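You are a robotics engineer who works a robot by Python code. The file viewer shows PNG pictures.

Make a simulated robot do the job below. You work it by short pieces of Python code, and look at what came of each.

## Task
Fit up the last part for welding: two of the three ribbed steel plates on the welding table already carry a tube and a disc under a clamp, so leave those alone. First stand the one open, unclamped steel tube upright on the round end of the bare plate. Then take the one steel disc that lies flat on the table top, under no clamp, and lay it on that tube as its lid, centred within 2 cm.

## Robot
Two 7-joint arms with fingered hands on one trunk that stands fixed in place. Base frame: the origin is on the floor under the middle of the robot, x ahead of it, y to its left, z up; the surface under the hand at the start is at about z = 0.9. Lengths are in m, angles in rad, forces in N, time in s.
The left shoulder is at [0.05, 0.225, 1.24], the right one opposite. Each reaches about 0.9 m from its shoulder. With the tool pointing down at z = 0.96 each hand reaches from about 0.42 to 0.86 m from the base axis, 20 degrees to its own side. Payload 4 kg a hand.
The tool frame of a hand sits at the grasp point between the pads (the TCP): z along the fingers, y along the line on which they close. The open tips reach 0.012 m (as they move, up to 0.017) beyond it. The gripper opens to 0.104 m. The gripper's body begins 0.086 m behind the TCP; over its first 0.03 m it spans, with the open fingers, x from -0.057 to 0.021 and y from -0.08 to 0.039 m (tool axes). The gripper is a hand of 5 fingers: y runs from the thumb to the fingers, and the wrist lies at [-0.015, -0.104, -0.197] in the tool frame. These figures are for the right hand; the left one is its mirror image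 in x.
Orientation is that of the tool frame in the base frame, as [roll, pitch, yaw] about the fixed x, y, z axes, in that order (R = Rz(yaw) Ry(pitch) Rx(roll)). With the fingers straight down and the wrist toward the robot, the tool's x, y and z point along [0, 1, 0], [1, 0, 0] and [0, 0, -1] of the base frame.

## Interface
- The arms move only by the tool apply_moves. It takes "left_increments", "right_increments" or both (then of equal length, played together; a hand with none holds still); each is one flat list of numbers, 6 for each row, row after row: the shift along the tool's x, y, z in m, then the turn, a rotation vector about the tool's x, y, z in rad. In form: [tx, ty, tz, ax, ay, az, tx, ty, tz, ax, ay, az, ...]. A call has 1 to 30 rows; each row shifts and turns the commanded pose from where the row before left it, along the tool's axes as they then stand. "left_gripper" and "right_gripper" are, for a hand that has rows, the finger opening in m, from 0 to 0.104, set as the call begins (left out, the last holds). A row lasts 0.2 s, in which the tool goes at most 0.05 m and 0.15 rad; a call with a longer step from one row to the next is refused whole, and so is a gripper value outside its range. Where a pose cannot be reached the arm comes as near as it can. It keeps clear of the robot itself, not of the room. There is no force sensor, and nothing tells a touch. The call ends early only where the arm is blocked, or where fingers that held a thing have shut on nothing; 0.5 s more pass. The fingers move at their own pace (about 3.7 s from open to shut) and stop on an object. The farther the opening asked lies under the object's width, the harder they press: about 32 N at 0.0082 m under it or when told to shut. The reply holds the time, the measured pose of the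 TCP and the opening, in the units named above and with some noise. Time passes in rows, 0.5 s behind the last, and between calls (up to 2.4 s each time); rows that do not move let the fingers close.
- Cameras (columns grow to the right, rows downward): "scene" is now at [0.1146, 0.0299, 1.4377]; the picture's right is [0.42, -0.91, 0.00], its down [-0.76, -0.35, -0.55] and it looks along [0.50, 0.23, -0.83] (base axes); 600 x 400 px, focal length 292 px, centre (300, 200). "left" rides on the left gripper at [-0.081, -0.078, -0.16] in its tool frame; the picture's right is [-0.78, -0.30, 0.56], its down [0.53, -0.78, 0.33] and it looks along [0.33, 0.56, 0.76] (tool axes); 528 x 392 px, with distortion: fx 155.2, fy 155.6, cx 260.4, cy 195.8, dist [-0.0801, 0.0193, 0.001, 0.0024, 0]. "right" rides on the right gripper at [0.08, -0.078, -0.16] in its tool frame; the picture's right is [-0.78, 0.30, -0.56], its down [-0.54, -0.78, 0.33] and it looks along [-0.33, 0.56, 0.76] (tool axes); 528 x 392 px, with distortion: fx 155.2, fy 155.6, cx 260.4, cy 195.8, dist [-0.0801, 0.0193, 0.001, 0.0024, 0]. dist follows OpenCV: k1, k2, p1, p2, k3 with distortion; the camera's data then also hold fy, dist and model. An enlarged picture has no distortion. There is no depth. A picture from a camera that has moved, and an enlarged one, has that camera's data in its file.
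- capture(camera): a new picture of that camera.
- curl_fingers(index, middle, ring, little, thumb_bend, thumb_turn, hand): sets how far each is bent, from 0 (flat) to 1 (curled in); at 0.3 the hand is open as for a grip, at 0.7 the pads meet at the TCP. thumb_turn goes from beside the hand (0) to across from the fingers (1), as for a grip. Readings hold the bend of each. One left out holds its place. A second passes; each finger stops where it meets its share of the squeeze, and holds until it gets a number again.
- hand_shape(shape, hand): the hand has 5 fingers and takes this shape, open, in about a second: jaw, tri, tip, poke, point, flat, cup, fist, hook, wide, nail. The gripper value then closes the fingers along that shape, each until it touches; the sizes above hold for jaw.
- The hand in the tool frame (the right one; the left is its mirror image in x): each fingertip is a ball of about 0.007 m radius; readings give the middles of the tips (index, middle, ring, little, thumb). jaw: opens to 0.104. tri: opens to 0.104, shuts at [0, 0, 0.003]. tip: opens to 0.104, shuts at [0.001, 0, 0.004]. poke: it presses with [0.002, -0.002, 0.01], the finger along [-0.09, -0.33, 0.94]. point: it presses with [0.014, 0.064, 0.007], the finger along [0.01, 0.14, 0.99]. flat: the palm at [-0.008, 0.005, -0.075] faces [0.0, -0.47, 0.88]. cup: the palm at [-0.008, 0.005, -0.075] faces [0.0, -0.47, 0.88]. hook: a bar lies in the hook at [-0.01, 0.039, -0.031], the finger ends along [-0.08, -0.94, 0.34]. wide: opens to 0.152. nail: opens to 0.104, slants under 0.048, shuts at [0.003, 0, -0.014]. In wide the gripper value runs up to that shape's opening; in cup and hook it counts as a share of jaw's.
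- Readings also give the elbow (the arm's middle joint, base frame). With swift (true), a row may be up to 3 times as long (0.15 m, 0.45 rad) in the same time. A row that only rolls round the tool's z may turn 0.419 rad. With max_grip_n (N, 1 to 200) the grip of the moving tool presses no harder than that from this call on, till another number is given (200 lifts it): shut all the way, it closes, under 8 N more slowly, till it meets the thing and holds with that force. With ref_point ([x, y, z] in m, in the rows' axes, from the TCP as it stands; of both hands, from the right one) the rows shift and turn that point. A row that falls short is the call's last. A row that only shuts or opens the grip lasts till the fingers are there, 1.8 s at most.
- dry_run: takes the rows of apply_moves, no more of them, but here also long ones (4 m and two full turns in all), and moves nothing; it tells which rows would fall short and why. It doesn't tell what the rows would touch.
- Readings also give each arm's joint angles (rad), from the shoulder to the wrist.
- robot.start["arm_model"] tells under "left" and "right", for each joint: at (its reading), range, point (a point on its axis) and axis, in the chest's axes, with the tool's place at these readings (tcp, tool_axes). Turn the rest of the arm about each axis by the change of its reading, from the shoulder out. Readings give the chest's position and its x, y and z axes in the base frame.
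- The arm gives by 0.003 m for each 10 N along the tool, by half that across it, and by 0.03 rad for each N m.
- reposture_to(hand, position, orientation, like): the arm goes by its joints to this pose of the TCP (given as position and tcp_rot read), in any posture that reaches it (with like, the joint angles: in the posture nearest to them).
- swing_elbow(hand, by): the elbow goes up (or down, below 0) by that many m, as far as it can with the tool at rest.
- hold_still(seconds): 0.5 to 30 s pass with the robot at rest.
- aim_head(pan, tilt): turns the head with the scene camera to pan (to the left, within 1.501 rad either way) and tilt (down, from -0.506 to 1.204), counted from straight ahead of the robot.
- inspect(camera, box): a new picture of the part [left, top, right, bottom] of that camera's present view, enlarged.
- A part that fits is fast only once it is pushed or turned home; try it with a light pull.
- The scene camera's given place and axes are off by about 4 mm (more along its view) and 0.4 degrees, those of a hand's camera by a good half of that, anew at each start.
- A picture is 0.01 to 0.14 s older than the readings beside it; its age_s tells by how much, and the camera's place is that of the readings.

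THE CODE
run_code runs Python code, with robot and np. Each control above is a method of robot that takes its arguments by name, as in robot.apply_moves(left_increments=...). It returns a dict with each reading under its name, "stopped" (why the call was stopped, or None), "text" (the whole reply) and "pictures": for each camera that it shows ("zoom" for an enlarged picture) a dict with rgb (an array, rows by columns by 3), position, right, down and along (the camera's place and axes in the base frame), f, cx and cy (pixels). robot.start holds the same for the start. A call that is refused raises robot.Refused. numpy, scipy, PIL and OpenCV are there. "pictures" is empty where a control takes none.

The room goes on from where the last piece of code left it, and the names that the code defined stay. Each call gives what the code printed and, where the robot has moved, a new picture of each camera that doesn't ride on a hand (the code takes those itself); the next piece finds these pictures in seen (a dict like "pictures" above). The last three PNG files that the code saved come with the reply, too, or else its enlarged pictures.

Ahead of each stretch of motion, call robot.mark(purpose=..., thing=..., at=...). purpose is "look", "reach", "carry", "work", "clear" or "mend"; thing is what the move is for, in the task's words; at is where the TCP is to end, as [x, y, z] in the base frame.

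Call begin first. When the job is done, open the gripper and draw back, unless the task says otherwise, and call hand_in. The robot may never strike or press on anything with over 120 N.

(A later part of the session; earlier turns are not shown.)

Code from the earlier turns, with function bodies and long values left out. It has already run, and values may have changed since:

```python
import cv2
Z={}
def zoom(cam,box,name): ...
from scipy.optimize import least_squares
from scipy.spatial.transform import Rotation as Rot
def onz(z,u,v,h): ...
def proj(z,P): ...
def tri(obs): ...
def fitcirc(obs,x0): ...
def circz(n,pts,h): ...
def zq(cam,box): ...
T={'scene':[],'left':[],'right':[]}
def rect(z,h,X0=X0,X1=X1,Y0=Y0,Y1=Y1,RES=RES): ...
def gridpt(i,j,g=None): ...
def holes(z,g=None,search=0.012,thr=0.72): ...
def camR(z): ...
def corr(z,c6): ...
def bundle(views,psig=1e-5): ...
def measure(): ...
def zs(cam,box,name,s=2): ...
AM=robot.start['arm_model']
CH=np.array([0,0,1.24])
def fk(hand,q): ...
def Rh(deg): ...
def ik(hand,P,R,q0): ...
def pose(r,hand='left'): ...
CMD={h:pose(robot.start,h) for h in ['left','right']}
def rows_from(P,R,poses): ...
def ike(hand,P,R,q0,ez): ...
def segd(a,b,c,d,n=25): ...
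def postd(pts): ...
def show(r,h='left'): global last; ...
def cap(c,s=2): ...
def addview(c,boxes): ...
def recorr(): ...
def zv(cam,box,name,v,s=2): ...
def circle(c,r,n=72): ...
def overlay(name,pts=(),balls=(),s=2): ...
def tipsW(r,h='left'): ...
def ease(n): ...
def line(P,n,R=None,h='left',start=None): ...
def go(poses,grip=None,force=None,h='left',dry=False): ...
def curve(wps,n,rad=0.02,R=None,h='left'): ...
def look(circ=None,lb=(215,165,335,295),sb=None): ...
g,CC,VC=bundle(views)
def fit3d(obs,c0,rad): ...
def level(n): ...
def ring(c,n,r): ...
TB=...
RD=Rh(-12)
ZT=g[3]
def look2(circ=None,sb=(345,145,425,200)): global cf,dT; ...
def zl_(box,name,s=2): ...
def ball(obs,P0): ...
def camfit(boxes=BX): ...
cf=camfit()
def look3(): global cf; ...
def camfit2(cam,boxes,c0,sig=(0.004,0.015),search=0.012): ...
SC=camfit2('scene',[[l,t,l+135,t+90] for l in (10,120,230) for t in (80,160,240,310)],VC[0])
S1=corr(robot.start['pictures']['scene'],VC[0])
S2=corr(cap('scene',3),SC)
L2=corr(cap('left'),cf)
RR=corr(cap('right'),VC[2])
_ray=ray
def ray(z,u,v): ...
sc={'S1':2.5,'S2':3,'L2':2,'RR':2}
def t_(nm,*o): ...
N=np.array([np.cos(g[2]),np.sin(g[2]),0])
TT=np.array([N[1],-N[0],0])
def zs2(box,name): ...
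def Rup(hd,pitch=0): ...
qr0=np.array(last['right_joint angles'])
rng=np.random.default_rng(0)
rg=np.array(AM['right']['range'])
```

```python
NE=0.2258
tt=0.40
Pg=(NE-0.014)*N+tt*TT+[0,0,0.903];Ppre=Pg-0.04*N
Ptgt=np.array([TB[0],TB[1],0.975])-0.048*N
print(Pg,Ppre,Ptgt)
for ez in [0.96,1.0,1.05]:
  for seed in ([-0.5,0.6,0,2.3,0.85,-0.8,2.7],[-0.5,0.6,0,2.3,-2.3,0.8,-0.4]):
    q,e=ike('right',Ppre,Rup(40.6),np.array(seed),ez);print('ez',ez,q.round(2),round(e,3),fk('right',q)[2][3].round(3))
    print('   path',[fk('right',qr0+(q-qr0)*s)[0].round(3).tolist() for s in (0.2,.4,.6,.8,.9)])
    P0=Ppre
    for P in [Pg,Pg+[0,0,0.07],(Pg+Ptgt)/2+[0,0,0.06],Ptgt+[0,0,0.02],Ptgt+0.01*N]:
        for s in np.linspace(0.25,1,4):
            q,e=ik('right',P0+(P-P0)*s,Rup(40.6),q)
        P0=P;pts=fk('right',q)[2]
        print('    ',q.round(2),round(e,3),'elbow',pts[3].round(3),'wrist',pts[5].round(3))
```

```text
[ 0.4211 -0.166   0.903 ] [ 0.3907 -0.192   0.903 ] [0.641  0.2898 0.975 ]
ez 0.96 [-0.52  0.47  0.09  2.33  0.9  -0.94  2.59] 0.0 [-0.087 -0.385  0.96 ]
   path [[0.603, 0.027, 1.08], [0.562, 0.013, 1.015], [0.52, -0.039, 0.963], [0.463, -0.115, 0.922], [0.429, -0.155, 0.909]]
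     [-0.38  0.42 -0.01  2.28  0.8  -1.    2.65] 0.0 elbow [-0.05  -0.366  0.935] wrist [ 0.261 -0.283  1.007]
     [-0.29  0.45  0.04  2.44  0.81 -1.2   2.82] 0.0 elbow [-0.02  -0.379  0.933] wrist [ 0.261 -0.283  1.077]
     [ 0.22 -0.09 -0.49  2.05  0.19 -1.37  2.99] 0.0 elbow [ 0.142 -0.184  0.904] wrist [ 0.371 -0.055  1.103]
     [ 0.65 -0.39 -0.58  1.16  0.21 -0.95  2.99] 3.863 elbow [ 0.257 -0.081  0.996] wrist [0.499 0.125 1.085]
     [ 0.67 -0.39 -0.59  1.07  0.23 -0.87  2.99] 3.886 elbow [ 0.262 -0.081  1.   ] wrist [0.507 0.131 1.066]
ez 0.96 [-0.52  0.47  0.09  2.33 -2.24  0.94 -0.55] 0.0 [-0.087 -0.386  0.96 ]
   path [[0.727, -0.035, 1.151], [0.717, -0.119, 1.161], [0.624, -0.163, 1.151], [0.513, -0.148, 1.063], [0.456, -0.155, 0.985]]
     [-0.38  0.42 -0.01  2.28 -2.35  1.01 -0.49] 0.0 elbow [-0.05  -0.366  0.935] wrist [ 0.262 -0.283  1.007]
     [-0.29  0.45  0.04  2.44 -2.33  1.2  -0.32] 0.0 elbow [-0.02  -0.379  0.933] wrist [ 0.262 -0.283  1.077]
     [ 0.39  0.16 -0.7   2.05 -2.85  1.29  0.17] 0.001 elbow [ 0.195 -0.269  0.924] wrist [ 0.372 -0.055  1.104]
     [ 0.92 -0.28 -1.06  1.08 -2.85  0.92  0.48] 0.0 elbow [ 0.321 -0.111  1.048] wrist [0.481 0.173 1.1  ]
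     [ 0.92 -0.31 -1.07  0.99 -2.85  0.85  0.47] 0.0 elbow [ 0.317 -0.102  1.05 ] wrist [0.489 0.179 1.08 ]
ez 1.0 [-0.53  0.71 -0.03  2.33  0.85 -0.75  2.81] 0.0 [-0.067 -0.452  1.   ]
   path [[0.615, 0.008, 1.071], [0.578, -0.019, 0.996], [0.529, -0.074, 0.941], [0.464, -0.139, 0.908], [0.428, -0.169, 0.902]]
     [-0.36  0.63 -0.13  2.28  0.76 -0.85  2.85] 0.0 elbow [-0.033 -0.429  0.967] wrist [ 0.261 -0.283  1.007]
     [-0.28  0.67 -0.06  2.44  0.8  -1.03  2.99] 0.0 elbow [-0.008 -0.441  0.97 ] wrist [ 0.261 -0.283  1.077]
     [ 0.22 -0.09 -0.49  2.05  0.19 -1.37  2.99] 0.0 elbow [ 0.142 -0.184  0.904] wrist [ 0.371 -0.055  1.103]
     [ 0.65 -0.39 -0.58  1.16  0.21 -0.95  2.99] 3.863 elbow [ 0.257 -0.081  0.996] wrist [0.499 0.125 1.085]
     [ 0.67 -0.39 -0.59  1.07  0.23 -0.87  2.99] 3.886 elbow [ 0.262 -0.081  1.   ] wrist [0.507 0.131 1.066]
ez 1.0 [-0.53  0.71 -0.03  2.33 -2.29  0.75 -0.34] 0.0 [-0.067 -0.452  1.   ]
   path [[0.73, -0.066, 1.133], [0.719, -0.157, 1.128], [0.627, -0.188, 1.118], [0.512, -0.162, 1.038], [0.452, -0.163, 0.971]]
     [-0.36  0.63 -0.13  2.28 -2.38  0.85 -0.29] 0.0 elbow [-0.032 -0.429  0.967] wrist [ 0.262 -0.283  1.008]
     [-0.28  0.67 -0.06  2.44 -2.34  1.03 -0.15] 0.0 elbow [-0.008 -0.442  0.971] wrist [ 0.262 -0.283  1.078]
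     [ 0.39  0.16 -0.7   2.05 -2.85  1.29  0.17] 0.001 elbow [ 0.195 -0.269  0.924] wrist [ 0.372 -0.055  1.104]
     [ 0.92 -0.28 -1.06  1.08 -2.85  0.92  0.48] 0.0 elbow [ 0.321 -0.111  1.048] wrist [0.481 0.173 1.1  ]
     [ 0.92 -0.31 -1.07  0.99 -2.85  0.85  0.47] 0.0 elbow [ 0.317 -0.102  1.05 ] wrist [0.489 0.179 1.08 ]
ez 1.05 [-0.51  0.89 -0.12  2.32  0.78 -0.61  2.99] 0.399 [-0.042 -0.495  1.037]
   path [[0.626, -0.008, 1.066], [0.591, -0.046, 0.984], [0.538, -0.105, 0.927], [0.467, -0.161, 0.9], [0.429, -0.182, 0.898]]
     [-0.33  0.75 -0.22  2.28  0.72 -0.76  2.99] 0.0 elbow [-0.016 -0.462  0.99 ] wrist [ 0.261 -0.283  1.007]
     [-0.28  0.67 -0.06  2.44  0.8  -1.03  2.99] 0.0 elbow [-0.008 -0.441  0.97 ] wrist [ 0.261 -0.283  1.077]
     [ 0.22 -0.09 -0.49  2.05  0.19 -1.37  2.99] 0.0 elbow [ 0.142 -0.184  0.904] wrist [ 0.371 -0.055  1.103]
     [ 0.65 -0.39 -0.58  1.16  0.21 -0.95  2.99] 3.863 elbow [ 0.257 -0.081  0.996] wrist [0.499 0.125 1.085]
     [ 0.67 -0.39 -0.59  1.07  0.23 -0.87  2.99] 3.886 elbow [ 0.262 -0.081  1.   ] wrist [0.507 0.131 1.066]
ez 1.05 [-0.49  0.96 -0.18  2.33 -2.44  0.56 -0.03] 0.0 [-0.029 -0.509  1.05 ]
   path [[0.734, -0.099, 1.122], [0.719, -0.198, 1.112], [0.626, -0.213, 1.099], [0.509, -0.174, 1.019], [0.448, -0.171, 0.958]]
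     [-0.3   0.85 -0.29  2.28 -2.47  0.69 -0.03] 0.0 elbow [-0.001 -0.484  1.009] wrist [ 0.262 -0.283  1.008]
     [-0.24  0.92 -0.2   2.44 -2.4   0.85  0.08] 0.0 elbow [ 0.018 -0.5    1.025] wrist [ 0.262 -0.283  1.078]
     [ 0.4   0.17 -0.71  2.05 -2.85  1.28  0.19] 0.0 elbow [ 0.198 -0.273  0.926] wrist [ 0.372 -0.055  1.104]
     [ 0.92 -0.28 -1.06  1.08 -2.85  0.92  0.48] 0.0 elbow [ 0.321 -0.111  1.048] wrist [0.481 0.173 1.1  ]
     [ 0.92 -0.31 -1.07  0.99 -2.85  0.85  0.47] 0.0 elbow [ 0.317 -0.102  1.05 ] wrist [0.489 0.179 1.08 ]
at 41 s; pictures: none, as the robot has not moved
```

```python
def ikfree(P,R,q0,ez):
    def res(q):
        p,r,pts=fk('right',q);return np.r_[(p-P)*100,Rot.from_matrix(r.T@R).as_rotvec()*30,(pts[3][2]-ez)*30,(q-q0)*0.01]
    s=least_squares(res,q0);return s.x,np.abs(s.fun[:7]).max()
def hv(hd): return np.array([np.cos(np.radians(hd)),np.sin(np.radians(hd)),0])
for hd in [20,30,40,55,70,85]:
    P=np.array([TB[0],TB[1],0.975])-0.048*hv(hd)
    for ez in [1.04,1.08,1.14,1.2,1.26]:
        q,e=ikfree(P,Rup(hd),np.array([1.1,-0.1,-1.3,1.1,-3.0,0.9,0.6]),ez)
        print(hd,ez,q.round(2),'| alt',np.round([q[4]+np.pi,-q[5],q[6]+np.pi,q[6]-np.pi],2),round(e,2),fk('right',q)[2][3].round(3))
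print()
for ez in [1.05,1.1,1.15,1.2,1.25]:
    q,e=ikfree(Ppre,Rup(40.6),np.array([0.3,1.1,-1.1,2.3,-3.0,0.5,0.6]),ez)
    print(ez,q.round(2),'| alt',np.round([q[4]+np.pi,-q[5],q[6]+np.pi,q[6]-np.pi],2),round(e,2),fk('right',q)[2][3].round(3))
```

```text
20 1.04 [ 0.68 -0.65 -0.64  0.84 -3.66  0.96  0.66] | alt [-0.52 -0.96  3.8  -2.49] 0.02 [ 0.233 -0.002  1.041]
20 1.08 [ 1.   -0.46 -1.26  0.84 -3.1   1.05  1.05] | alt [ 0.04 -1.05  4.2  -2.09] 0.0 [ 0.309 -0.052  1.08 ]
20 1.14 [ 1.25 -0.44 -1.68  0.84 -2.72  0.99  1.33] | alt [ 0.43 -0.99  4.47 -1.81] 0.0 [ 0.342 -0.058  1.14 ]
20 1.2 [ 1.47 -0.5  -2.06  0.84 -2.37  0.87  1.55] | alt [ 0.77 -0.87  4.69 -1.59] 0.0 [ 0.346 -0.041  1.2  ]
20 1.26 [ 1.71 -0.69 -2.58  0.84 -1.9   0.62  1.78] | alt [ 1.25 -0.62  4.92 -1.36] 0.0 [0.313 0.006 1.26 ]
30 1.04 [ 0.85 -0.4  -1.03  0.98 -3.13  0.97  0.69] | alt [ 0.01 -0.97  3.83 -2.45] 0.0 [ 0.295 -0.074  1.04 ]
30 1.08 [ 1.04 -0.32 -1.33  0.98 -2.91  0.95  0.93] | alt [ 0.23 -0.95  4.07 -2.21] 0.0 [ 0.334 -0.095  1.08 ]
30 1.14 [ 1.27 -0.31 -1.68  0.98 -2.66  0.87  1.2 ] | alt [ 0.48 -0.87  4.34 -1.94] 0.0 [ 0.362 -0.099  1.14 ]
30 1.2 [ 1.47 -0.37 -2.01  0.98 -2.45  0.75  1.45] | alt [ 0.7  -0.75  4.59 -1.69] 0.0 [ 0.368 -0.083  1.2  ]
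30 1.26 [ 1.69 -0.51 -2.38  0.98 -2.21  0.56  1.73] | alt [ 0.93 -0.56  4.87 -1.41] 0.0 [ 0.349 -0.043  1.26 ]
40 1.04 [ 0.89 -0.29 -1.06  1.05 -2.89  0.89  0.48] | alt [ 0.25 -0.89  3.63 -2.66] 0.0 [ 0.313 -0.108  1.04 ]
40 1.08 [ 1.06 -0.23 -1.33  1.05 -2.73  0.83  0.72] | alt [ 0.41 -0.83  3.86 -2.42] 0.0 [ 0.346 -0.127  1.08 ]
40 1.14 [ 1.28 -0.21 -1.67  1.05 -2.56  0.72  1.  ] | alt [ 0.58 -0.72  4.14 -2.14] 0.0 [ 0.373 -0.132  1.14 ]
40 1.2 [ 1.47 -0.26 -1.98  1.05 -2.42  0.59  1.28] | alt [ 0.72 -0.59  4.42 -1.87] 0.0 [ 0.381 -0.117  1.2  ]
40 1.26 [ 1.68 -0.39 -2.34  1.05 -2.33  0.42  1.64] | alt [ 0.81 -0.42  4.79 -1.5 ] 0.0 [ 0.368 -0.078  1.26 ]
55 1.04 [ 0.9  -0.23 -0.95  1.02 -2.52  0.82 -0.03] | alt [ 0.62 -0.82  3.11 -3.17] 0.0 [ 0.322 -0.129  1.04 ]
55 1.08 [ 1.07 -0.15 -1.26  1.02 -2.34  0.69  0.19] | alt [ 0.8  -0.69  3.33 -2.96] 0.0 [ 0.354 -0.154  1.08 ]
55 1.14 [ 1.28 -0.12 -1.63  1.02 -2.15  0.51  0.43] | alt [ 0.99 -0.51  3.57 -2.71] 0.0 [ 0.38  -0.162  1.14 ]
55 1.2 [ 1.48 -0.17 -1.98  1.02 -2.02  0.33  0.69] | alt [ 1.12 -0.33  3.83 -2.45] 0.0 [ 0.39  -0.148  1.2  ]
55 1.26 [ 1.67 -0.3  -2.37  1.02 -2.17  0.1   1.28] | alt [ 0.97 -0.1   4.42 -1.86] 0.0 [ 0.38  -0.107  1.26 ]
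70 1.04 [ 0.84 -0.42 -0.35  0.82 -2.52  1.03 -0.8 ] | alt [ 0.62 -1.03  2.34 -3.94] 0.09 [ 0.298 -0.075  1.043]
70 1.08 [ 1.05 -0.19 -1.05  0.82 -1.92  0.77 -0.55] | alt [ 1.22 -0.77  2.59 -3.69] 0.0 [ 0.351 -0.143  1.08 ]
70 1.14 [ 1.28 -0.13 -1.57  0.82 -1.4   0.53 -0.51] | alt [ 1.74 -0.53  2.63 -3.65] 0.0 [ 0.38  -0.161  1.14 ]
70 1.2 [ 1.48 -0.18 -2.04  0.82 -0.67  0.34 -0.78] | alt [ 2.47 -0.34  2.36 -3.92] 0.0 [ 0.389 -0.146  1.2  ]
70 1.26 [ 1.69 -0.38 -2.67  0.82  0.86  0.37 -1.67] | alt [ 4.   -0.37  1.47 -4.81] 0.0 [ 0.372 -0.088  1.26 ]
85 1.04 [ 1.03 -0.42 -0.24  0.51 -2.31  1.12 -1.19] | alt [ 0.83 -1.12  1.95 -4.33] 1.59 [ 0.333 -0.079  1.093]
85 1.08 [ 1.08 -0.43 -0.22  0.42 -2.29  1.1  -1.22] | alt [ 0.85 -1.1   1.92 -4.37] 0.81 [ 0.338 -0.076  1.107]
85 1.14 [ 1.19 -0.45 -0.17  0.21 -2.24  1.04 -1.32] | alt [ 0.9  -1.04  1.82 -4.46] 0.19 [ 0.35  -0.071  1.142]
85 1.2 [ 1.48 -0.47 -3.18  0.32  1.04  0.89 -1.59] | alt [ 4.19 -0.89  1.55 -4.73] 0.35 [ 0.359 -0.066  1.191]
85 1.26 [ 1.57 -0.48 -3.14  0.48  1.11  0.83 -1.68] | alt [ 4.25 -0.83  1.46 -4.82] 1.22 [ 0.361 -0.064  1.219]

1.05 [-0.49  0.96 -0.18  2.33 -2.44  0.56 -0.03] | alt [ 0.7  -0.56  3.11 -3.17] 0.0 [-0.029 -0.509  1.05 ]
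1.1 [-0.35  1.18 -0.43  2.33 -2.74  0.43  0.41] | alt [ 0.4  -0.43  3.55 -2.74] 0.0 [ 0.019 -0.545  1.1  ]
1.15 [ 0.16  1.35 -1.02  2.33 -3.2   0.39  1.  ] | alt [-0.06 -0.39  4.14 -2.14] 0.0 [ 0.075 -0.563  1.15 ]
1.2 [ 1.28  1.33 -2.24  2.33 -3.65  0.47  1.6 ] | alt [-0.51 -0.47  4.74 -1.55] 0.0 [ 0.14  -0.562  1.2  ]
1.25 [ 1.74  1.09 -2.83  2.33 -3.93  0.65  2.05] | alt [-0.79 -0.65  5.19 -1.09] 0.0 [ 0.217 -0.533  1.25 ]
at 41 s; pictures: none, as the robot has not moved
```

```python
def spheres(hand,q,op=0.03):
    P,R,pts=fk(hand,q);m=np.array([1 if hand=='right' else -1,1,1])
    S=[(p,0.062) for p in np.linspace(pts[1],pts[3],7)[2:]]+[(p,r_) for p,r_ in zip(np.linspace(pts[3],pts[5],9),np.linspace(0.055,0.04,9))]
    h=op/2+0.007
    for p,r_ in [([-0.015,-0.07,-0.155],.036),([-0.015,-0.045,-0.125],.036),([-0.015,-0.005,-0.088],.036),([-0.045,0.025,-0.065],.015),([0.012,0.03,-0.06],.015),([0.092,-0.092,-0.18],.03),([0.045,-0.08,-0.165],.015),([0,h+.02,-0.025],.018),([0.009,h,0.004],.008),([-0.009,h,0.004],.008),([0,-h,0.003],.008),([0,-h-.012,-0.04],.018),([-0.03,0.005,-0.03],.018)]:
        S.append((P+R@(np.array(p)*m),r_))
    return np.array([s[0] for s in S]),np.array([s[1] for s in S])
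def boxd(P,lo,hi): return np.linalg.norm(np.maximum(0,np.maximum(np.array(lo)-P,P-np.array(hi))),axis=1)
def clear(qr,ql,opr=0.03,opl=0.065):
    A,ra=spheres('right',qr,opr);B,rb=spheres('left',ql,opl)
    arms=(np.linalg.norm(A[:,None]-B[None],axis=2)-ra[:,None]-rb[None]).min()
    Q=np.stack([A@N,A@TT,A[:,2]],1)
    return dict(arms=arms,hood=(boxd(A,(0.6,-0.6,0.94),(1,-0.19,1.35))-ra).min(),table=(boxd(Q,(NE,-0.3,0.8),(1.3,0.6,0.903))-ra).min(),low=(boxd(Q,(0.05,0,0.6),(0.3,0.55,0.828))-ra).min(),
      trunk=(np.hypot(A[3:,0],A[3:,1])-0.16-ra[3:]).min(),postL=(boxd(B,(0.42,0.48,0.9),(0.5,0.56,1.12))-rb).min())
def mins(L): return {k:round(float(min(d[k] for d in L)),3) for k in L[0]}
ql0=np.array(last['left_joint angles'])
def sim(hand,q,poses):
    out=[]
    for P,R in poses:
        q,e=ik(hand,P,R,q);out.append(q)
        if e>0.05: print('  ik err',round(e,2),q.round(2))
    return out
for tt in [0.38,0.41]:
  Pg=(NE-0.014)*N+tt*TT+[0,0,0.903];Ppre=Pg-0.045*N+[0,0,0.01]
  for ez in [1.12,1.15,1.18]:
    q,e=ike('right',Ppre,Rup(40.6),np.array([0.16,1.35,-1.02,2.33,-0.06,-0.39,-2.14]),ez);print(tt,'ez',ez,q.round(2),round(e,3),fk('right',q)[2][3].round(3))
    print('   path',[fk('right',qr0+(q-qr0)*s)[0].round(3).tolist() for s in (0.2,.4,.6,.8,.9)])
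    print('  ',mins([clear(qr0+(q-qr0)*s,ql0,0.104) for s in np.linspace(0,1,30)]))
    CMDs=CMD['right'];CMD['right']=(Pg,Rup(40.6))
    Pt_=np.array([TB[0],TB[1],0.975])-0.048*hv(48)
    ps=curve([Pg+[0,0,0.065],Pt_+[0,0,0.02]-0.03*hv(48),Pt_],16,rad=0.05,R=Rup(48),h='right');CMD['right']=CMDs
    qs=sim('right',q,ps)
    for q_ in qs[3::4]: print('     ',q_.round(2),fk('right',q_)[2][3].round(3))
```

```text
0.38 ez 1.12 [-0.28  1.25 -0.56  2.39  0.16 -0.46 -2.46] 0.0 [ 0.033 -0.554  1.12 ]
   path [[0.655, -0.09, 1.05], [0.629, -0.176, 0.953], [0.571, -0.233, 0.903], [0.487, -0.234, 0.896], [0.435, -0.212, 0.902]]
   {'arms': 0.01, 'hood': -0.015, 'table': -0.018, 'low': -0.018, 'trunk': 0.166, 'postL': 0.139}
      [ 0.15  1.07 -0.72  2.44  0.46 -0.78 -2.65] [ 0.092 -0.526  1.065]
      [ 0.54  0.43 -0.94  2.09  0.41 -1.12 -2.74] [ 0.228 -0.357  0.968]
      [ 0.8  -0.05 -1.02  1.46  0.4  -1.02 -2.81] [ 0.308 -0.192  1.004]
      [ 0.9  -0.24 -1.02  1.05  0.45 -0.83 -2.9 ] [ 0.32  -0.124  1.04 ]
0.38 ez 1.15 [ 0.1   1.35 -0.99  2.39 -0.1  -0.45 -2.12] 0.0 [ 0.07  -0.563  1.15 ]
   path [[0.667, -0.101, 1.066], [0.649, -0.187, 0.981], [0.592, -0.233, 0.932], [0.501, -0.227, 0.912], [0.442, -0.207, 0.91]]
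   {'arms': 0.005, 'hood': -0.018, 'table': -0.018, 'low': -0.014, 'trunk': 0.166, 'postL': 0.139}
      [ 0.47  1.18 -1.09  2.44  0.33 -0.7  -2.4 ] [ 0.126 -0.542  1.11 ]
      [ 0.76  0.54 -1.18  2.09  0.41 -1.03 -2.5 ] [ 0.268 -0.389  1.02 ]
      [ 0.96  0.03 -1.22  1.46  0.48 -0.94 -2.61] [ 0.34  -0.217  1.044]
      [ 1.02 -0.19 -1.23  1.05  0.56 -0.76 -2.73] [ 0.344 -0.141  1.068]
0.38 ez 1.18 [ 0.83  1.38 -1.78  2.39 -0.35 -0.48 -1.79] 0.0 [ 0.11  -0.565  1.18 ]
   path [[0.68, -0.104, 1.101], [0.673, -0.181, 1.038], [0.62, -0.215, 0.983], [0.517, -0.209, 0.935], [0.45, -0.196, 0.919]]
   {'arms': 0.002, 'hood': -0.018, 'table': -0.018, 'low': -0.012, 'trunk': 0.166, 'postL': 0.139}
      [ 1.11  1.21 -1.8   2.44  0.1  -0.65 -2.01] [ 0.175 -0.546  1.174]
      [ 1.24  0.59 -1.71  2.09  0.34 -0.86 -2.  ] [ 0.334 -0.404  1.139]
      [ 1.33  0.07 -1.69  1.46  0.6  -0.73 -2.15] [ 0.39  -0.231  1.153]
      [ 1.32 -0.16 -1.72  1.05  0.77 -0.57 -2.33] [ 0.381 -0.15   1.153]
0.41 ez 1.12 [-0.37  1.24 -0.39  2.34  0.42 -0.4  -2.7 ] 0.0 [ 0.023 -0.553  1.12 ]
   path [[0.653, -0.086, 1.048], [0.628, -0.176, 0.948], [0.573, -0.241, 0.898], [0.496, -0.252, 0.894], [0.448, -0.234, 0.901]]
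   {'arms': 0.019, 'hood': -0.018, 'table': -0.018, 'low': -0.018, 'trunk': 0.196, 'postL': 0.139}
      [ 0.07  1.05 -0.56  2.38  0.62 -0.75 -2.81] [ 0.079 -0.524  1.059]
      [ 0.49  0.41 -0.85  2.07  0.44 -1.13 -2.84] [ 0.214 -0.352  0.957]
      [ 0.75 -0.07 -0.95  1.46  0.37 -1.04 -2.88] [ 0.296 -0.184  0.994]
      [ 0.86 -0.27 -0.96  1.05  0.41 -0.85 -2.96] [ 0.311 -0.117  1.033]
0.41 ez 1.15 [-0.12  1.35 -0.69  2.34  0.15 -0.36 -2.35] 0.0 [ 0.054 -0.564  1.15 ]
   path [[0.665, -0.1, 1.058], [0.645, -0.194, 0.966], [0.591, -0.254, 0.918], [0.509, -0.255, 0.906], [0.456, -0.234, 0.908]]
   {'arms': 0.018, 'hood': -0.02, 'table': -0.018, 'low': -0.015, 'trunk': 0.196, 'postL': 0.139}
      [ 0.3   1.17 -0.84  2.38  0.51 -0.66 -2.6 ] [ 0.106 -0.542  1.102]
      [ 0.63  0.51 -1.02  2.07  0.45 -1.05 -2.66] [ 0.244 -0.381  0.993]
      [ 0.86 -0.01 -1.1   1.46  0.44 -0.98 -2.73] [ 0.321 -0.206  1.019]
      [ 0.95 -0.22 -1.11  1.05  0.5  -0.81 -2.83] [ 0.33  -0.132  1.05 ]
0.41 ez 1.18 [ 0.52  1.42 -1.39  2.34 -0.18 -0.37 -1.95] 0.0 [ 0.088 -0.568  1.18 ]
   path [[0.68, -0.107, 1.088], [0.673, -0.193, 1.018], [0.622, -0.237, 0.968], [0.529, -0.234, 0.931], [0.466, -0.221, 0.919]]
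   {'arms': 0.012, 'hood': -0.021, 'table': -0.018, 'low': -0.012, 'trunk': 0.196, 'postL': 0.139}
      [ 0.85  1.26 -1.46  2.38  0.3  -0.58 -2.25] [ 0.146 -0.552  1.159]
      [ 1.02  0.62 -1.46  2.07  0.42 -0.9  -2.26] [ 0.303 -0.414  1.087]
      [ 1.15  0.08 -1.46  1.46  0.56 -0.83 -2.38] [ 0.371 -0.234  1.098]
      [ 1.17 -0.15 -1.48  1.05  0.68 -0.67 -2.53] [ 0.367 -0.151  1.109]
at 41 s; pictures: none, as the robot has not moved
```

```python
import time
def rodr(a,t):
    K=np.array([[0,-a[2],a[1]],[a[2],0,-a[0]],[-a[1],a[0],0]]);return np.eye(3)+np.sin(t)*K+(1-np.cos(t))*K@K
MM={h:dict(p=np.array(AM[h]['point']),a=np.array(AM[h]['axis'])/np.linalg.norm(AM[h]['axis'],axis=1)[:,None],at=np.array(AM[h]['at']),tcp=np.array(AM[h]['tcp']),R=Rot.from_matrix(np.array(AM[h]['tool_axes']).T).as_matrix(),rg=np.array(AM[h]['range'])) for h in AM}
def fkj(hand,q):
    m=MM[hand];R=np.eye(3);t=np.zeros(3);pts=np.zeros((7,3));ax=np.zeros((7,3))
    for k in range(7):
        p=m['p'][k];pts[k]=R@p+t+CH;ax[k]=R@m['a'][k];Rk=rodr(m['a'][k],q[k]-m['at'][k]);t=t+R@(p-Rk@p);R=R@Rk
    return R@m['tcp']+t+CH,R@m['R'],pts,ax
def fk(hand,q): return fkj(hand,q)[:3]
def ikf(hand,P,R,q):
    rg=MM[hand]['rg']+[0.03,-0.03];q=q.copy()
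    for it in range(6):
        p,r,pts,ax=fkj(hand,q);E=R@r.T
        e=np.r_[P-p,0.5*np.array([E[2,1]-E[1,2],E[0,2]-E[2,0],E[1,0]-E[0,1]])]
        if np.abs(e).max()<2e-4: break
        J=np.vstack([np.cross(ax,p-pts).T,ax.T]);free=np.ones(7,bool)
        for _ in range(3):
            Jf=J*free;dq=Jf.T@np.linalg.solve(Jf@Jf.T+1e-5*np.eye(6),e)
            bad=free&(((q<=rg[:,0])&(dq<0))|((q>=rg[:,1])&(dq>0)))
            if not bad.any(): break
            free&=~bad
        q=np.clip(q+dq,rg[:,0],rg[:,1])
    return q,np.abs(e).max()
tt=0.39
Pg=(NE-0.014)*N+tt*TT+[0,0,0.903];Ppre=Pg-0.045*N+[0,0,0.005];Rg=Rup(40.6)
Pr0,Rr0=CMD['right']
rv=Rot.from_matrix(Rr0.T@Rg).as_rotvec();a7=Rr0.T@fkj('right',qr0)[3][6];print(rv,np.linalg.norm(rv),a7)
if rv@a7>0: rv=rv-2*np.pi*rv/np.linalg.norm(rv)
WT=np.array([-0.015,-0.104,-0.197]);W0=Pr0+Rr0@WT;W1=Ppre+Rg@WT
def rpath(x,ss):
    out=[]
    for s in ss:
        b1,b2=3*s*(1-s)**2,3*s*s*(1-s)
        R=Rot.from_rotvec(b1*x[6:9]+b2*x[9:12]).as_matrix()@Rr0@Rot.from_rotvec(rv*s).as_matrix()
        out.append((W0+(W1-W0)*s+0.2*(b1*x[:3]+b2*x[3:6])-R@WT,R))
    return out
def evalp(x,verbose=False):
    ps=rpath(x,np.linspace(0,1,21)[1:]);q=qr0;L=[];pen=[];qs=[q]
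    for P,R in ps:
        q,e=ikf('right',P,R,q);qs.append(q);c=clear(q,ql0,0.06);L.append(c)
        pen+=[e*50]+[30*max(0,m-c[k]) for k,m in (('arms',0.06),('hood',0.07),('table',0.025),('low',0.01),('trunk',0.06))]
    qs=np.array(qs);Ps=np.array([Pr0]+[p for p,_ in ps]);ez=fk('right',q)[2][3][2]
    if verbose:
        print(mins(L))
        for k in range(1,20,2): print(Ps[k+1].round(3),qs[k+1].round(2),fk('right',qs[k+1])[2][3].round(2),{a:round(float(b),3) for a,b in L[k].items()})
    return np.r_[pen,np.diff(qs,axis=0).ravel()*0.5,np.diff(Ps,axis=0).ravel()*5,(ez-1.15)*8,x*0.05]
evalp(np.zeros(12),True)
t0=time.time();s=least_squares(evalp,np.zeros(12),diff_step=None,max_nfev=15,jac=lambda x:np.stack([(evalp(x+0.03*d)-f0)/0.03 for f0 in [evalp(x)] for d in np.eye(12)],1));print(time.time()-t0,s.x);xr=s.x;evalp(xr,True);
```

```text
[0.3518 2.0361 2.0349] 2.9000017726342424 [0.0005 0.603  0.7978]
{'arms': 0.026, 'hood': 0.03, 'table': 0.002, 'low': 0.005, 'trunk': 0.176, 'postL': 0.139}
[ 0.623 -0.044  1.144] [ 1.39  0.38 -1.03  1.61  0.91 -1.54  0.35] [ 0.38 -0.34  1.19] {'arms': 0.094, 'hood': 0.083, 'table': 0.228, 'low': 0.302, 'trunk': 0.233, 'postL': 0.139}
[ 0.607 -0.081  1.116] [ 1.35  0.52 -1.11  1.8   0.87 -1.46  0.11] [ 0.36 -0.38  1.18] {'arms': 0.081, 'hood': 0.074, 'table': 0.197, 'low': 0.288, 'trunk': 0.238, 'postL': 0.139}
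[ 0.592 -0.113  1.093] [ 1.32  0.65 -1.18  1.96  0.81 -1.37 -0.13] [ 0.33 -0.42  1.17] {'arms': 0.058, 'hood': 0.042, 'table': 0.168, 'low': 0.263, 'trunk': 0.211, 'postL': 0.139}
[ 0.576 -0.137  1.071] [ 1.29  0.78 -1.27  2.09  0.72 -1.25 -0.37] [ 0.3  -0.46  1.17] {'arms': 0.032, 'hood': 0.03, 'table': 0.141, 'low': 0.229, 'trunk': 0.203, 'postL': 0.139}
[ 0.556 -0.154  1.051] [ 1.25  0.91 -1.36  2.21  0.61 -1.12 -0.61] [ 0.27 -0.49  1.17] {'arms': 0.027, 'hood': 0.038, 'table': 0.115, 'low': 0.195, 'trunk': 0.213, 'postL': 0.139}
[ 0.533 -0.165  1.03 ] [ 1.21  1.02 -1.47  2.3   0.47 -0.98 -0.85] [ 0.24 -0.51  1.17] {'arms': 0.037, 'hood': 0.056, 'table': 0.082, 'low': 0.157, 'trunk': 0.207, 'postL': 0.139}
[ 0.503 -0.172  1.006] [ 1.17  1.13 -1.59  2.37  0.3  -0.84 -1.09] [ 0.2  -0.53  1.17] {'arms': 0.073, 'hood': 0.082, 'table': 0.045, 'low': 0.12, 'trunk': 0.193, 'postL': 0.139}
[ 0.468 -0.176  0.979] [ 1.11  1.23 -1.7   2.4   0.1  -0.69 -1.33] [ 0.17 -0.55  1.18] {'arms': 0.119, 'hood': 0.117, 'table': 0.008, 'low': 0.083, 'trunk': 0.183, 'postL': 0.139}
[ 0.426 -0.181  0.946] [ 1.04  1.32 -1.81  2.4  -0.13 -0.56 -1.55] [ 0.14 -0.56  1.18] {'arms': 0.158, 'hood': 0.159, 'table': 0.007, 'low': 0.044, 'trunk': 0.178, 'postL': 0.139}
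[ 0.38  -0.188  0.908] [ 0.95  1.38 -1.9   2.36 -0.39 -0.46 -1.72] [ 0.11 -0.57  1.19] {'arms': 0.194, 'hood': 0.209, 'table': 0.047, 'low': 0.005, 'trunk': 0.176, 'postL': 0.139}
3.551914930343628 [-0.3705 -0.5559  0.884   0.0154 -0.3869  0.3761  0.8212  0.4902 -0.1664  0.4062  0.2956 -0.5299]
{'arms': 0.059, 'hood': 0.068, 'table': 0.032, 'low': 0.005, 'trunk': 0.168, 'postL': 0.139}
[ 0.583 -0.037  1.188] [ 1.39  0.4  -0.88  1.67  1.07 -1.62  0.49] [ 0.38 -0.35  1.19] {'arms': 0.084, 'hood': 0.086, 'table': 0.272, 'low': 0.302, 'trunk': 0.236, 'postL': 0.139}
[ 0.544 -0.076  1.186] [ 1.32  0.55 -0.82  1.88  1.16 -1.6   0.36] [ 0.35 -0.4   1.18] {'arms': 0.077, 'hood': 0.08, 'table': 0.27, 'low': 0.291, 'trunk': 0.212, 'postL': 0.139}
[ 0.518 -0.117  1.172] [ 1.25  0.7  -0.78  2.04  1.19 -1.53  0.16] [ 0.32 -0.44  1.17] {'arms': 0.071, 'hood': 0.069, 'table': 0.255, 'low': 0.29, 'trunk': 0.18, 'postL': 0.139}
[ 0.503 -0.156  1.148] [ 1.15  0.87 -0.76  2.19  1.18 -1.42 -0.09] [ 0.27 -0.48  1.16] {'arms': 0.065, 'hood': 0.07, 'table': 0.232, 'low': 0.303, 'trunk': 0.168, 'postL': 0.139}
[ 0.494 -0.192  1.119] [ 1.03  1.04 -0.77  2.3   1.11 -1.26 -0.39] [ 0.22 -0.52  1.15] {'arms': 0.059, 'hood': 0.082, 'table': 0.197, 'low': 0.272, 'trunk': 0.176, 'postL': 0.139}
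[ 0.487 -0.218  1.087] [ 0.9   1.2  -0.82  2.39  0.98 -1.06 -0.7 ] [ 0.17 -0.55  1.16] {'arms': 0.075, 'hood': 0.093, 'table': 0.157, 'low': 0.232, 'trunk': 0.202, 'postL': 0.139}
[ 0.477 -0.232  1.052] [ 0.76  1.33 -0.92  2.45  0.76 -0.84 -1.02] [ 0.13 -0.56  1.18] {'arms': 0.101, 'hood': 0.11, 'table': 0.112, 'low': 0.187, 'trunk': 0.219, 'postL': 0.139}
[ 0.459 -0.23   1.012] [ 0.63  1.41 -1.04  2.46  0.46 -0.65 -1.31] [ 0.1  -0.57  1.19] {'arms': 0.13, 'hood': 0.124, 'table': 0.059, 'low': 0.129, 'trunk': 0.207, 'postL': 0.139}
[ 0.429 -0.213  0.966] [ 0.5   1.42 -1.17  2.43  0.11 -0.51 -1.61] [ 0.09 -0.57  1.18] {'arms': 0.17, 'hood': 0.155, 'table': 0.034, 'low': 0.067, 'trunk': 0.193, 'postL': 0.139}
[ 0.38  -0.188  0.908] [ 0.4   1.39 -1.31  2.36 -0.21 -0.43 -1.96] [ 0.09 -0.57  1.17] {'arms': 0.194, 'hood': 0.209, 'table': 0.047, 'low': 0.005, 'trunk': 0.176, 'postL': 0.139}
at 41 s; pictures: none, as the robot has not moved
```

```python
n=30
tt_=np.linspace(0,1,n+1);vel=np.minimum(1,np.minimum(tt_[1:]-0.5/n,1-tt_[1:]+0.5/n)/0.13);ss=np.cumsum(vel)/vel.sum()
path=rpath(xr,ss);path[-1]=(Ppre,Rg)
rows=np.array(rows_from(*CMD['right'],path)).reshape(-1,6);print(np.linalg.norm(rows[:,:3],axis=1).max(),np.linalg.norm(rows[:,3:],axis=1).max())
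d=robot.dry_run(right_increments=rows.ravel().tolist());print(d['text'])
if d['text'].startswith('every row is in reach') and np.linalg.norm(rows[:,3:],axis=1).max()<0.15:
    robot.mark(purpose='reach',thing='steel disc',at=Ppre.tolist())
    r=robot.hand_shape(shape='tri',hand='right')
    r=go(path,grip=0.03,force=30,h='right')
    cap('right');cap('scene');
```

```text
0.026448609630944975 0.1984746430781615
every row is in reach
right fingertips at the last pose, as now bent (base frame): [[0.386, -0.189, 0.85], [0.376, -0.175, 0.849], [0.361, -0.165, 0.849], [0.337, -0.166, 0.851], [0.381, -0.185, 0.967]]
at 41 s; pictures: scene
```

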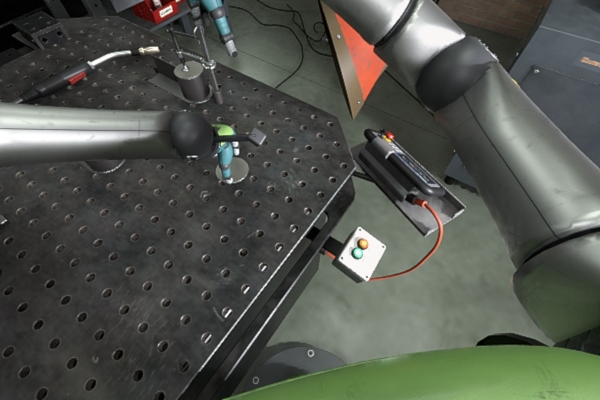

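```python
sf=np.linspace(0,1,201);pf=rpath(xr,sf)
A=np.r_[0,np.cumsum([Rot.from_matrix(a[1].T@b[1]).magnitude() for a,b in zip(pf,pf[1:])])];print(A[-1])
vel=np.ones(30);vel[:2]=[0.35,0.75];vel[-3:]=[0.8,0.5,0.2]
ss=np.interp(np.cumsum(vel)/vel.sum()*A[-1],A,sf)
path=rpath(xr,ss);path[-1]=(Ppre,Rg)
rows=np.array(rows_from(*CMD['right'],path)).reshape(-1,6);print(np.linalg.norm(rows[:,:3],axis=1).max(),np.linalg.norm(rows[:,3:],axis=1).max())
d=robot.dry_run(right_increments=rows.ravel().tolist());print(d['text'])
if d['text'].startswith('every row is in reach') and np.linalg.norm(rows[:,3:],axis=1).max()<0.15:
    robot.mark(purpose='reach',thing='steel disc',at=Ppre.tolist())
    r=robot.hand_shape(shape='tri',hand='right')
    r=go(path,grip=0.03,force=30,h='right')
    cap('right');cap('scene');
```

```text
3.4750940813359774
0.041294936324825546 0.125921151591043
every row is in reach
right fingertips at the last pose, as now bent (base frame): [[0.386, -0.188, 0.849], [0.376, -0.175, 0.848], [0.362, -0.165, 0.848], [0.337, -0.166, 0.85], [0.381, -0.185, 0.966]]
t 48.6 stopped None pos [ 0.3789 -0.185   0.9088] dpos [-0.0015  0.0027  0.0008] drot [ 0.0018 -0.0052  0.002 ] open 0.0303
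 bend [0.58, 0.59, 0.95, 0.96, 0.58, 1.0] tips [[0.0087, 0.0215, 0.0047], [-0.0092, 0.022, 0.0045], [-0.0254, -0.0074, -0.0551], [-0.0372, -0.0086, -0.0617], [0.0002, -0.0231, 0.0023]]
 q [0.38, 1.382, -1.292, 2.368, -0.209, -0.428, -1.97] elbow [0.0863, -0.5635, 1.1631]
at 49 s; pictures: scene, right.png, scene.png
```

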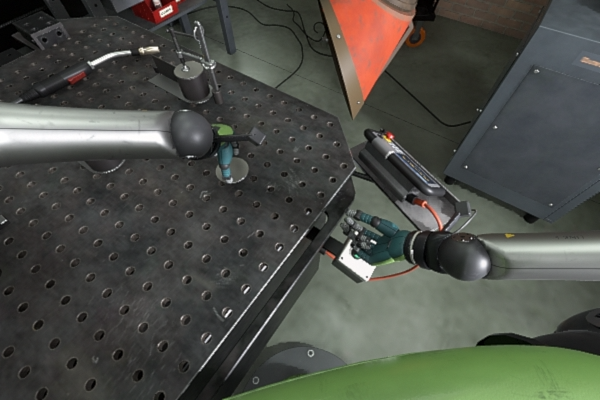

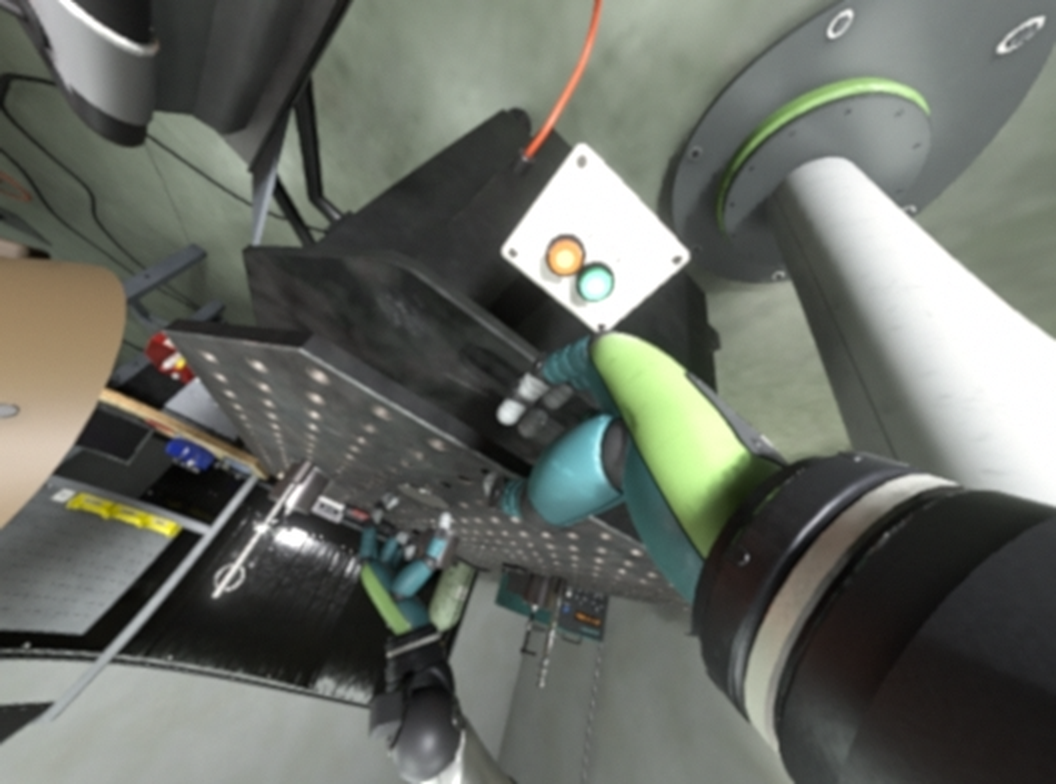

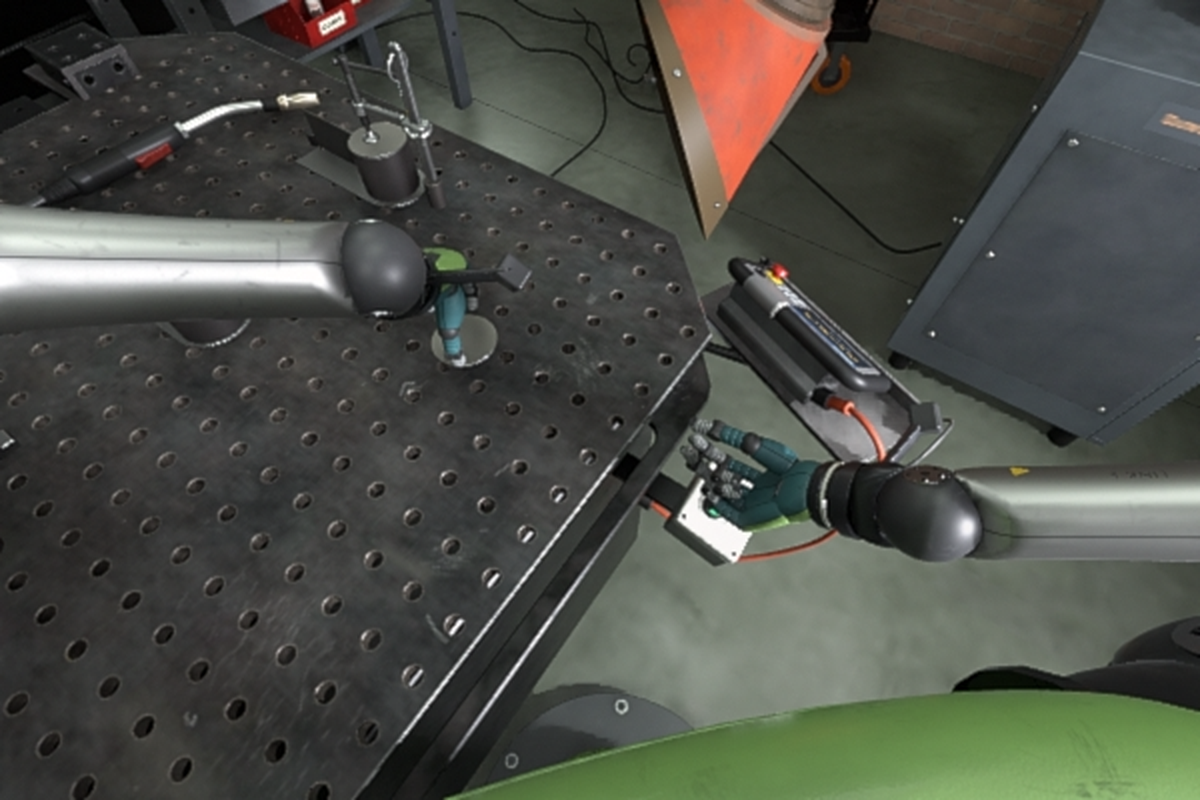

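```python
qr=np.array(last['right_joint angles']);ql=np.array(last['left_joint angles'])
D0=np.array([0.5703,0.0353,0]);D1=(NE+0.014)*N+0.37*TT
OFFL=np.array([0.0045,-0.002,0])   # left command minus seen position
ZD=0.9105
Pa=D0+OFFL+[0,0,ZD];Pb=D1+OFFL+[0,0,ZD];print(Pa,Pb,CMD['left'][0])
ps=line(Pb,10,R=Rh(5),start=(Pa,RD));qs=sim('left',ql,ps);print(qs[-1],fk('left',qs[-1])[2][3],clear(qr,qs[-1]))
go([(Pa,RD)]+ps,dry=True)
robot.mark(purpose='work',thing='steel disc',at=Pb.tolist())
s1=0.2
path=line(Pa,4,R=RD)+line(Pa+(Pb-Pa)*s1,5,R=Rh(-12+17*s1),start=(Pa,RD))
r=go(path,grip=0.063,force=12)
def lookD(c,sb):
    global cf
    cf=camfit();Z['l_now']=corr(zq('left',[225,165,335,290]),cf);overlay('l_now',circle([c[0],c[1],ZT+0.0037],0.0375))
    Z['s_now']=corr(zq('scene',list(sb)),SC);overlay('s_now',circle([c[0],c[1],ZT+0.0037],0.0375))
lookD(D0+(D1-D0)*s1,[200,150,290,210])
```

```text
[0.5748 0.0333 0.9105] [ 0.4273 -0.127   0.9105] [0.5764 0.0341 0.9218]
[ 1.5517 -0.0809 -1.9458  1.7783  0.8809 -1.5069  2.0977] [0.3971 0.1781 1.2261] {'arms': np.float64(0.029773150117514063), 'hood': np.float64(0.2113977246040896), 'table': np.float64(0.04677054852446675), 'low': np.float64(0.020210541136472155), 'trunk': np.float64(0.17395823980288877), 'postL': np.float64(0.2588132616815057)}
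every row is in reach
left fingertips at the last pose, as now bent (base frame): [[0.468, -0.133, 0.907], [0.467, -0.116, 0.907], [0.417, -0.103, 0.967], [0.415, -0.092, 0.973], [0.385, -0.131, 0.908]]
t 50.9 stopped None pos [0.5464 0.0025 0.9142] dpos [0.0011 0.0013 0.0037] drot [-0.0136  0.005   0.0017] open 0.0623
 bend [0.46, 0.45, 0.95, 0.96, 0.46, 0.99] tips [[-0.0097, 0.0377, 0.0052], [0.0092, 0.0399, 0.0042], [0.0245, -0.0066, -0.0557], [0.0373, -0.0088, -0.0611], [-0.0006, -0.0389, 0.0026]]
 q [1.649, 0.333, -2.051, 1.791, 0.799, -1.049, 1.658] elbow [0.3889, 0.3219, 1.2563]
33 holes [-0.0031  0.0024 -0.0019 -0.0005 -0.0012 -0.0005] med mm 0.082
at 51 s; pictures: scene, l_now.png, s_now.png
```

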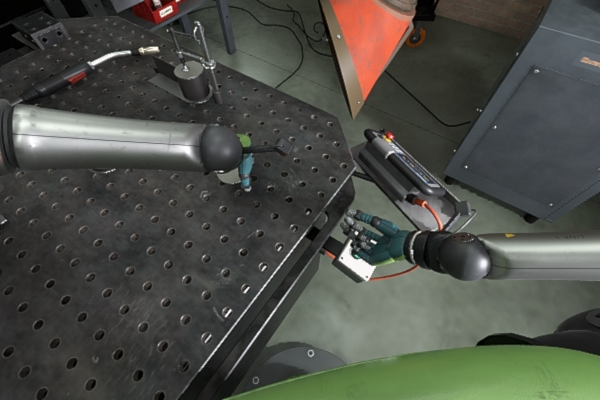

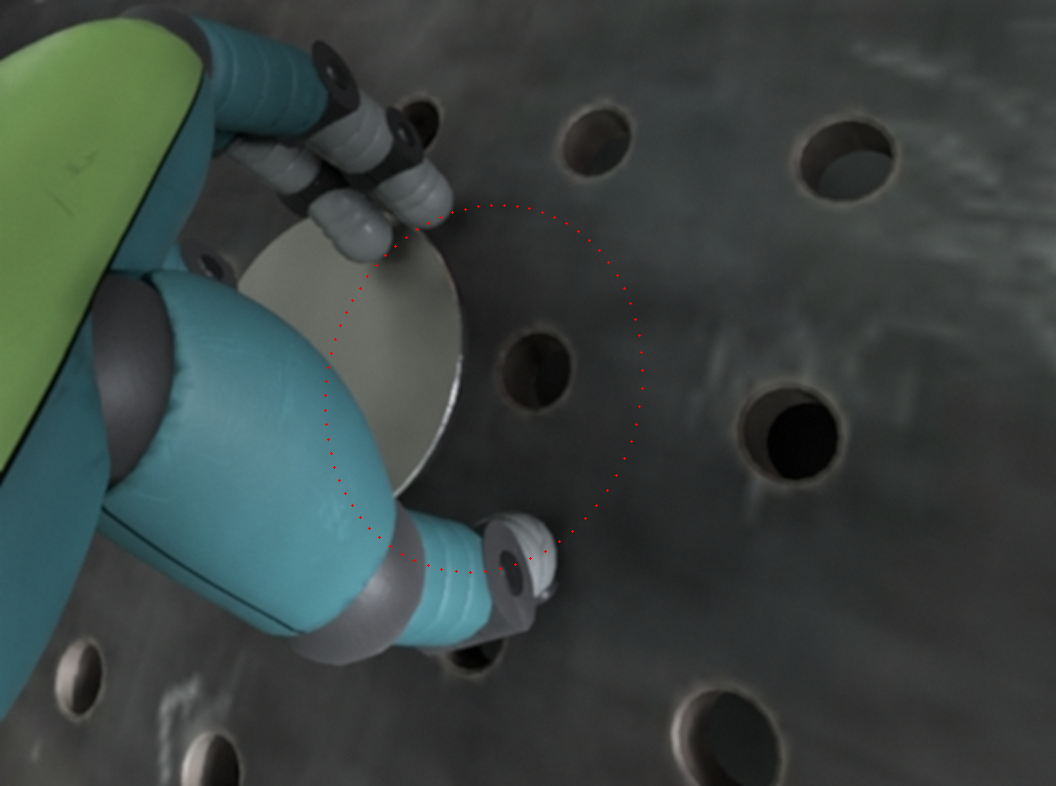

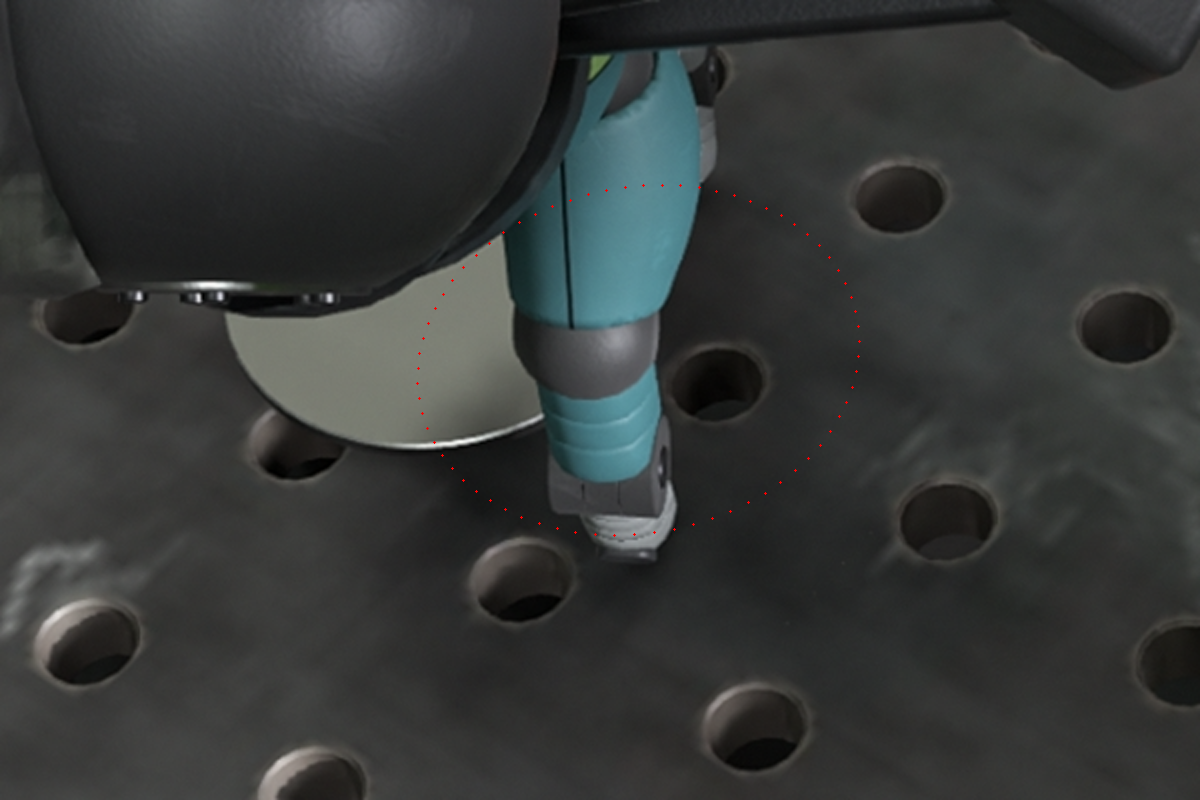

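```python
def discfit(obs,z0=None):
    d,e=fitcirc({k:[(u/2,v_/2) for u,v_ in p] for k,p in obs.items()},[*onz(Z[list(obs)[0]],*(np.mean(list(obs.values())[0],0)/2),ZT+.004)[:2],ZT+.004,0.0375]);print('disc',d,e,'N-NE',round(d[:3]@N-NE,4),'TT',round(d[:3]@TT,4));return d
d=discfit({'l_now':[(238,288),(270,245),(305,218),(430,243),(455,290),(462,345),(448,420),(420,465),(396,492)],'s_now':[(227,320),(255,385),(330,432),(420,444),(500,430),(540,414)]})
D0=np.array([d[0],d[1],0]);D1=(NE+0.014)*N+0.385*TT
u=(D1-D0)/np.linalg.norm(D1-D0);print('travel',np.degrees(np.arctan2(u[1],u[0]))%360,np.linalg.norm(D1-D0))
RV=Rh(-24)@Rot.from_rotvec([np.radians(-0.3),0,0]).as_matrix()
ti,th=np.array([-0.009,0.0225,0]),np.array([0,-0.0235,0]);e_=(ti-th)/np.linalg.norm(ti-th);ax_=np.array([-e_[1],e_[0],0])
cV=(ti+th)/2+0.0355*ax_;cVw=Rh(-24)@cV;print(cV,cVw)
OFFL=np.array([0.003,-0.0015,0])
Pa=D0-cVw+OFFL-0.008*u+[0,0,0.9115];Pb=D1-cVw+OFFL+[0,0,0.9115]
P0=CMD['left'][0]
path=curve([(P0[0],P0[1],0.929),(Pa[0],Pa[1],0.929),Pa],11,rad=0.012,R=RV)
go(path+[(Pb,RV)],dry=True)
robot.mark(purpose='mend',thing='steel disc',at=Pa.tolist())
r=go(path,grip=0.032)
lookD(D0,[190,140,280,200])
```

```text
disc [0.5693 0.0334 0.9079 0.0377] 0.0008 N-NE 0.2283 TT 0.345
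travel 231.16136465728053 0.21802238576821104
[-0.0393 -0.0073  0.    ] [-0.0227 -0.033  -0.    ]
every row is in reach
left fingertips at the last pose, as now bent (base frame): [[0.488, -0.129, 0.908], [0.497, -0.114, 0.908], [0.461, -0.08, 0.967], [0.465, -0.068, 0.973], [0.422, -0.09, 0.909]]
t 53.4 stopped None pos [0.5978 0.0703 0.9117] dpos [-0.0022 -0.0008  0.0002] drot [ 0.0046 -0.003  -0.0001] open 0.0322
 bend [0.58, 0.58, 0.95, 0.96, 0.58, 1.0] tips [[-0.0095, 0.0226, 0.0042], [0.0078, 0.0234, 0.0035], [0.0252, -0.0073, -0.056], [0.0356, -0.0084, -0.0626], [0.0006, -0.0242, 0.0038]]
 q [1.7, 0.497, -2.138, 1.665, 0.96, -0.649, 1.168] elbow [0.3637, 0.3758, 1.2717]
30 holes [-0.0007  0.0002 -0.0034 -0.0033 -0.0009  0.0003] med mm 0.113
at 53 s; pictures: scene, l_now.png, s_now.png
```

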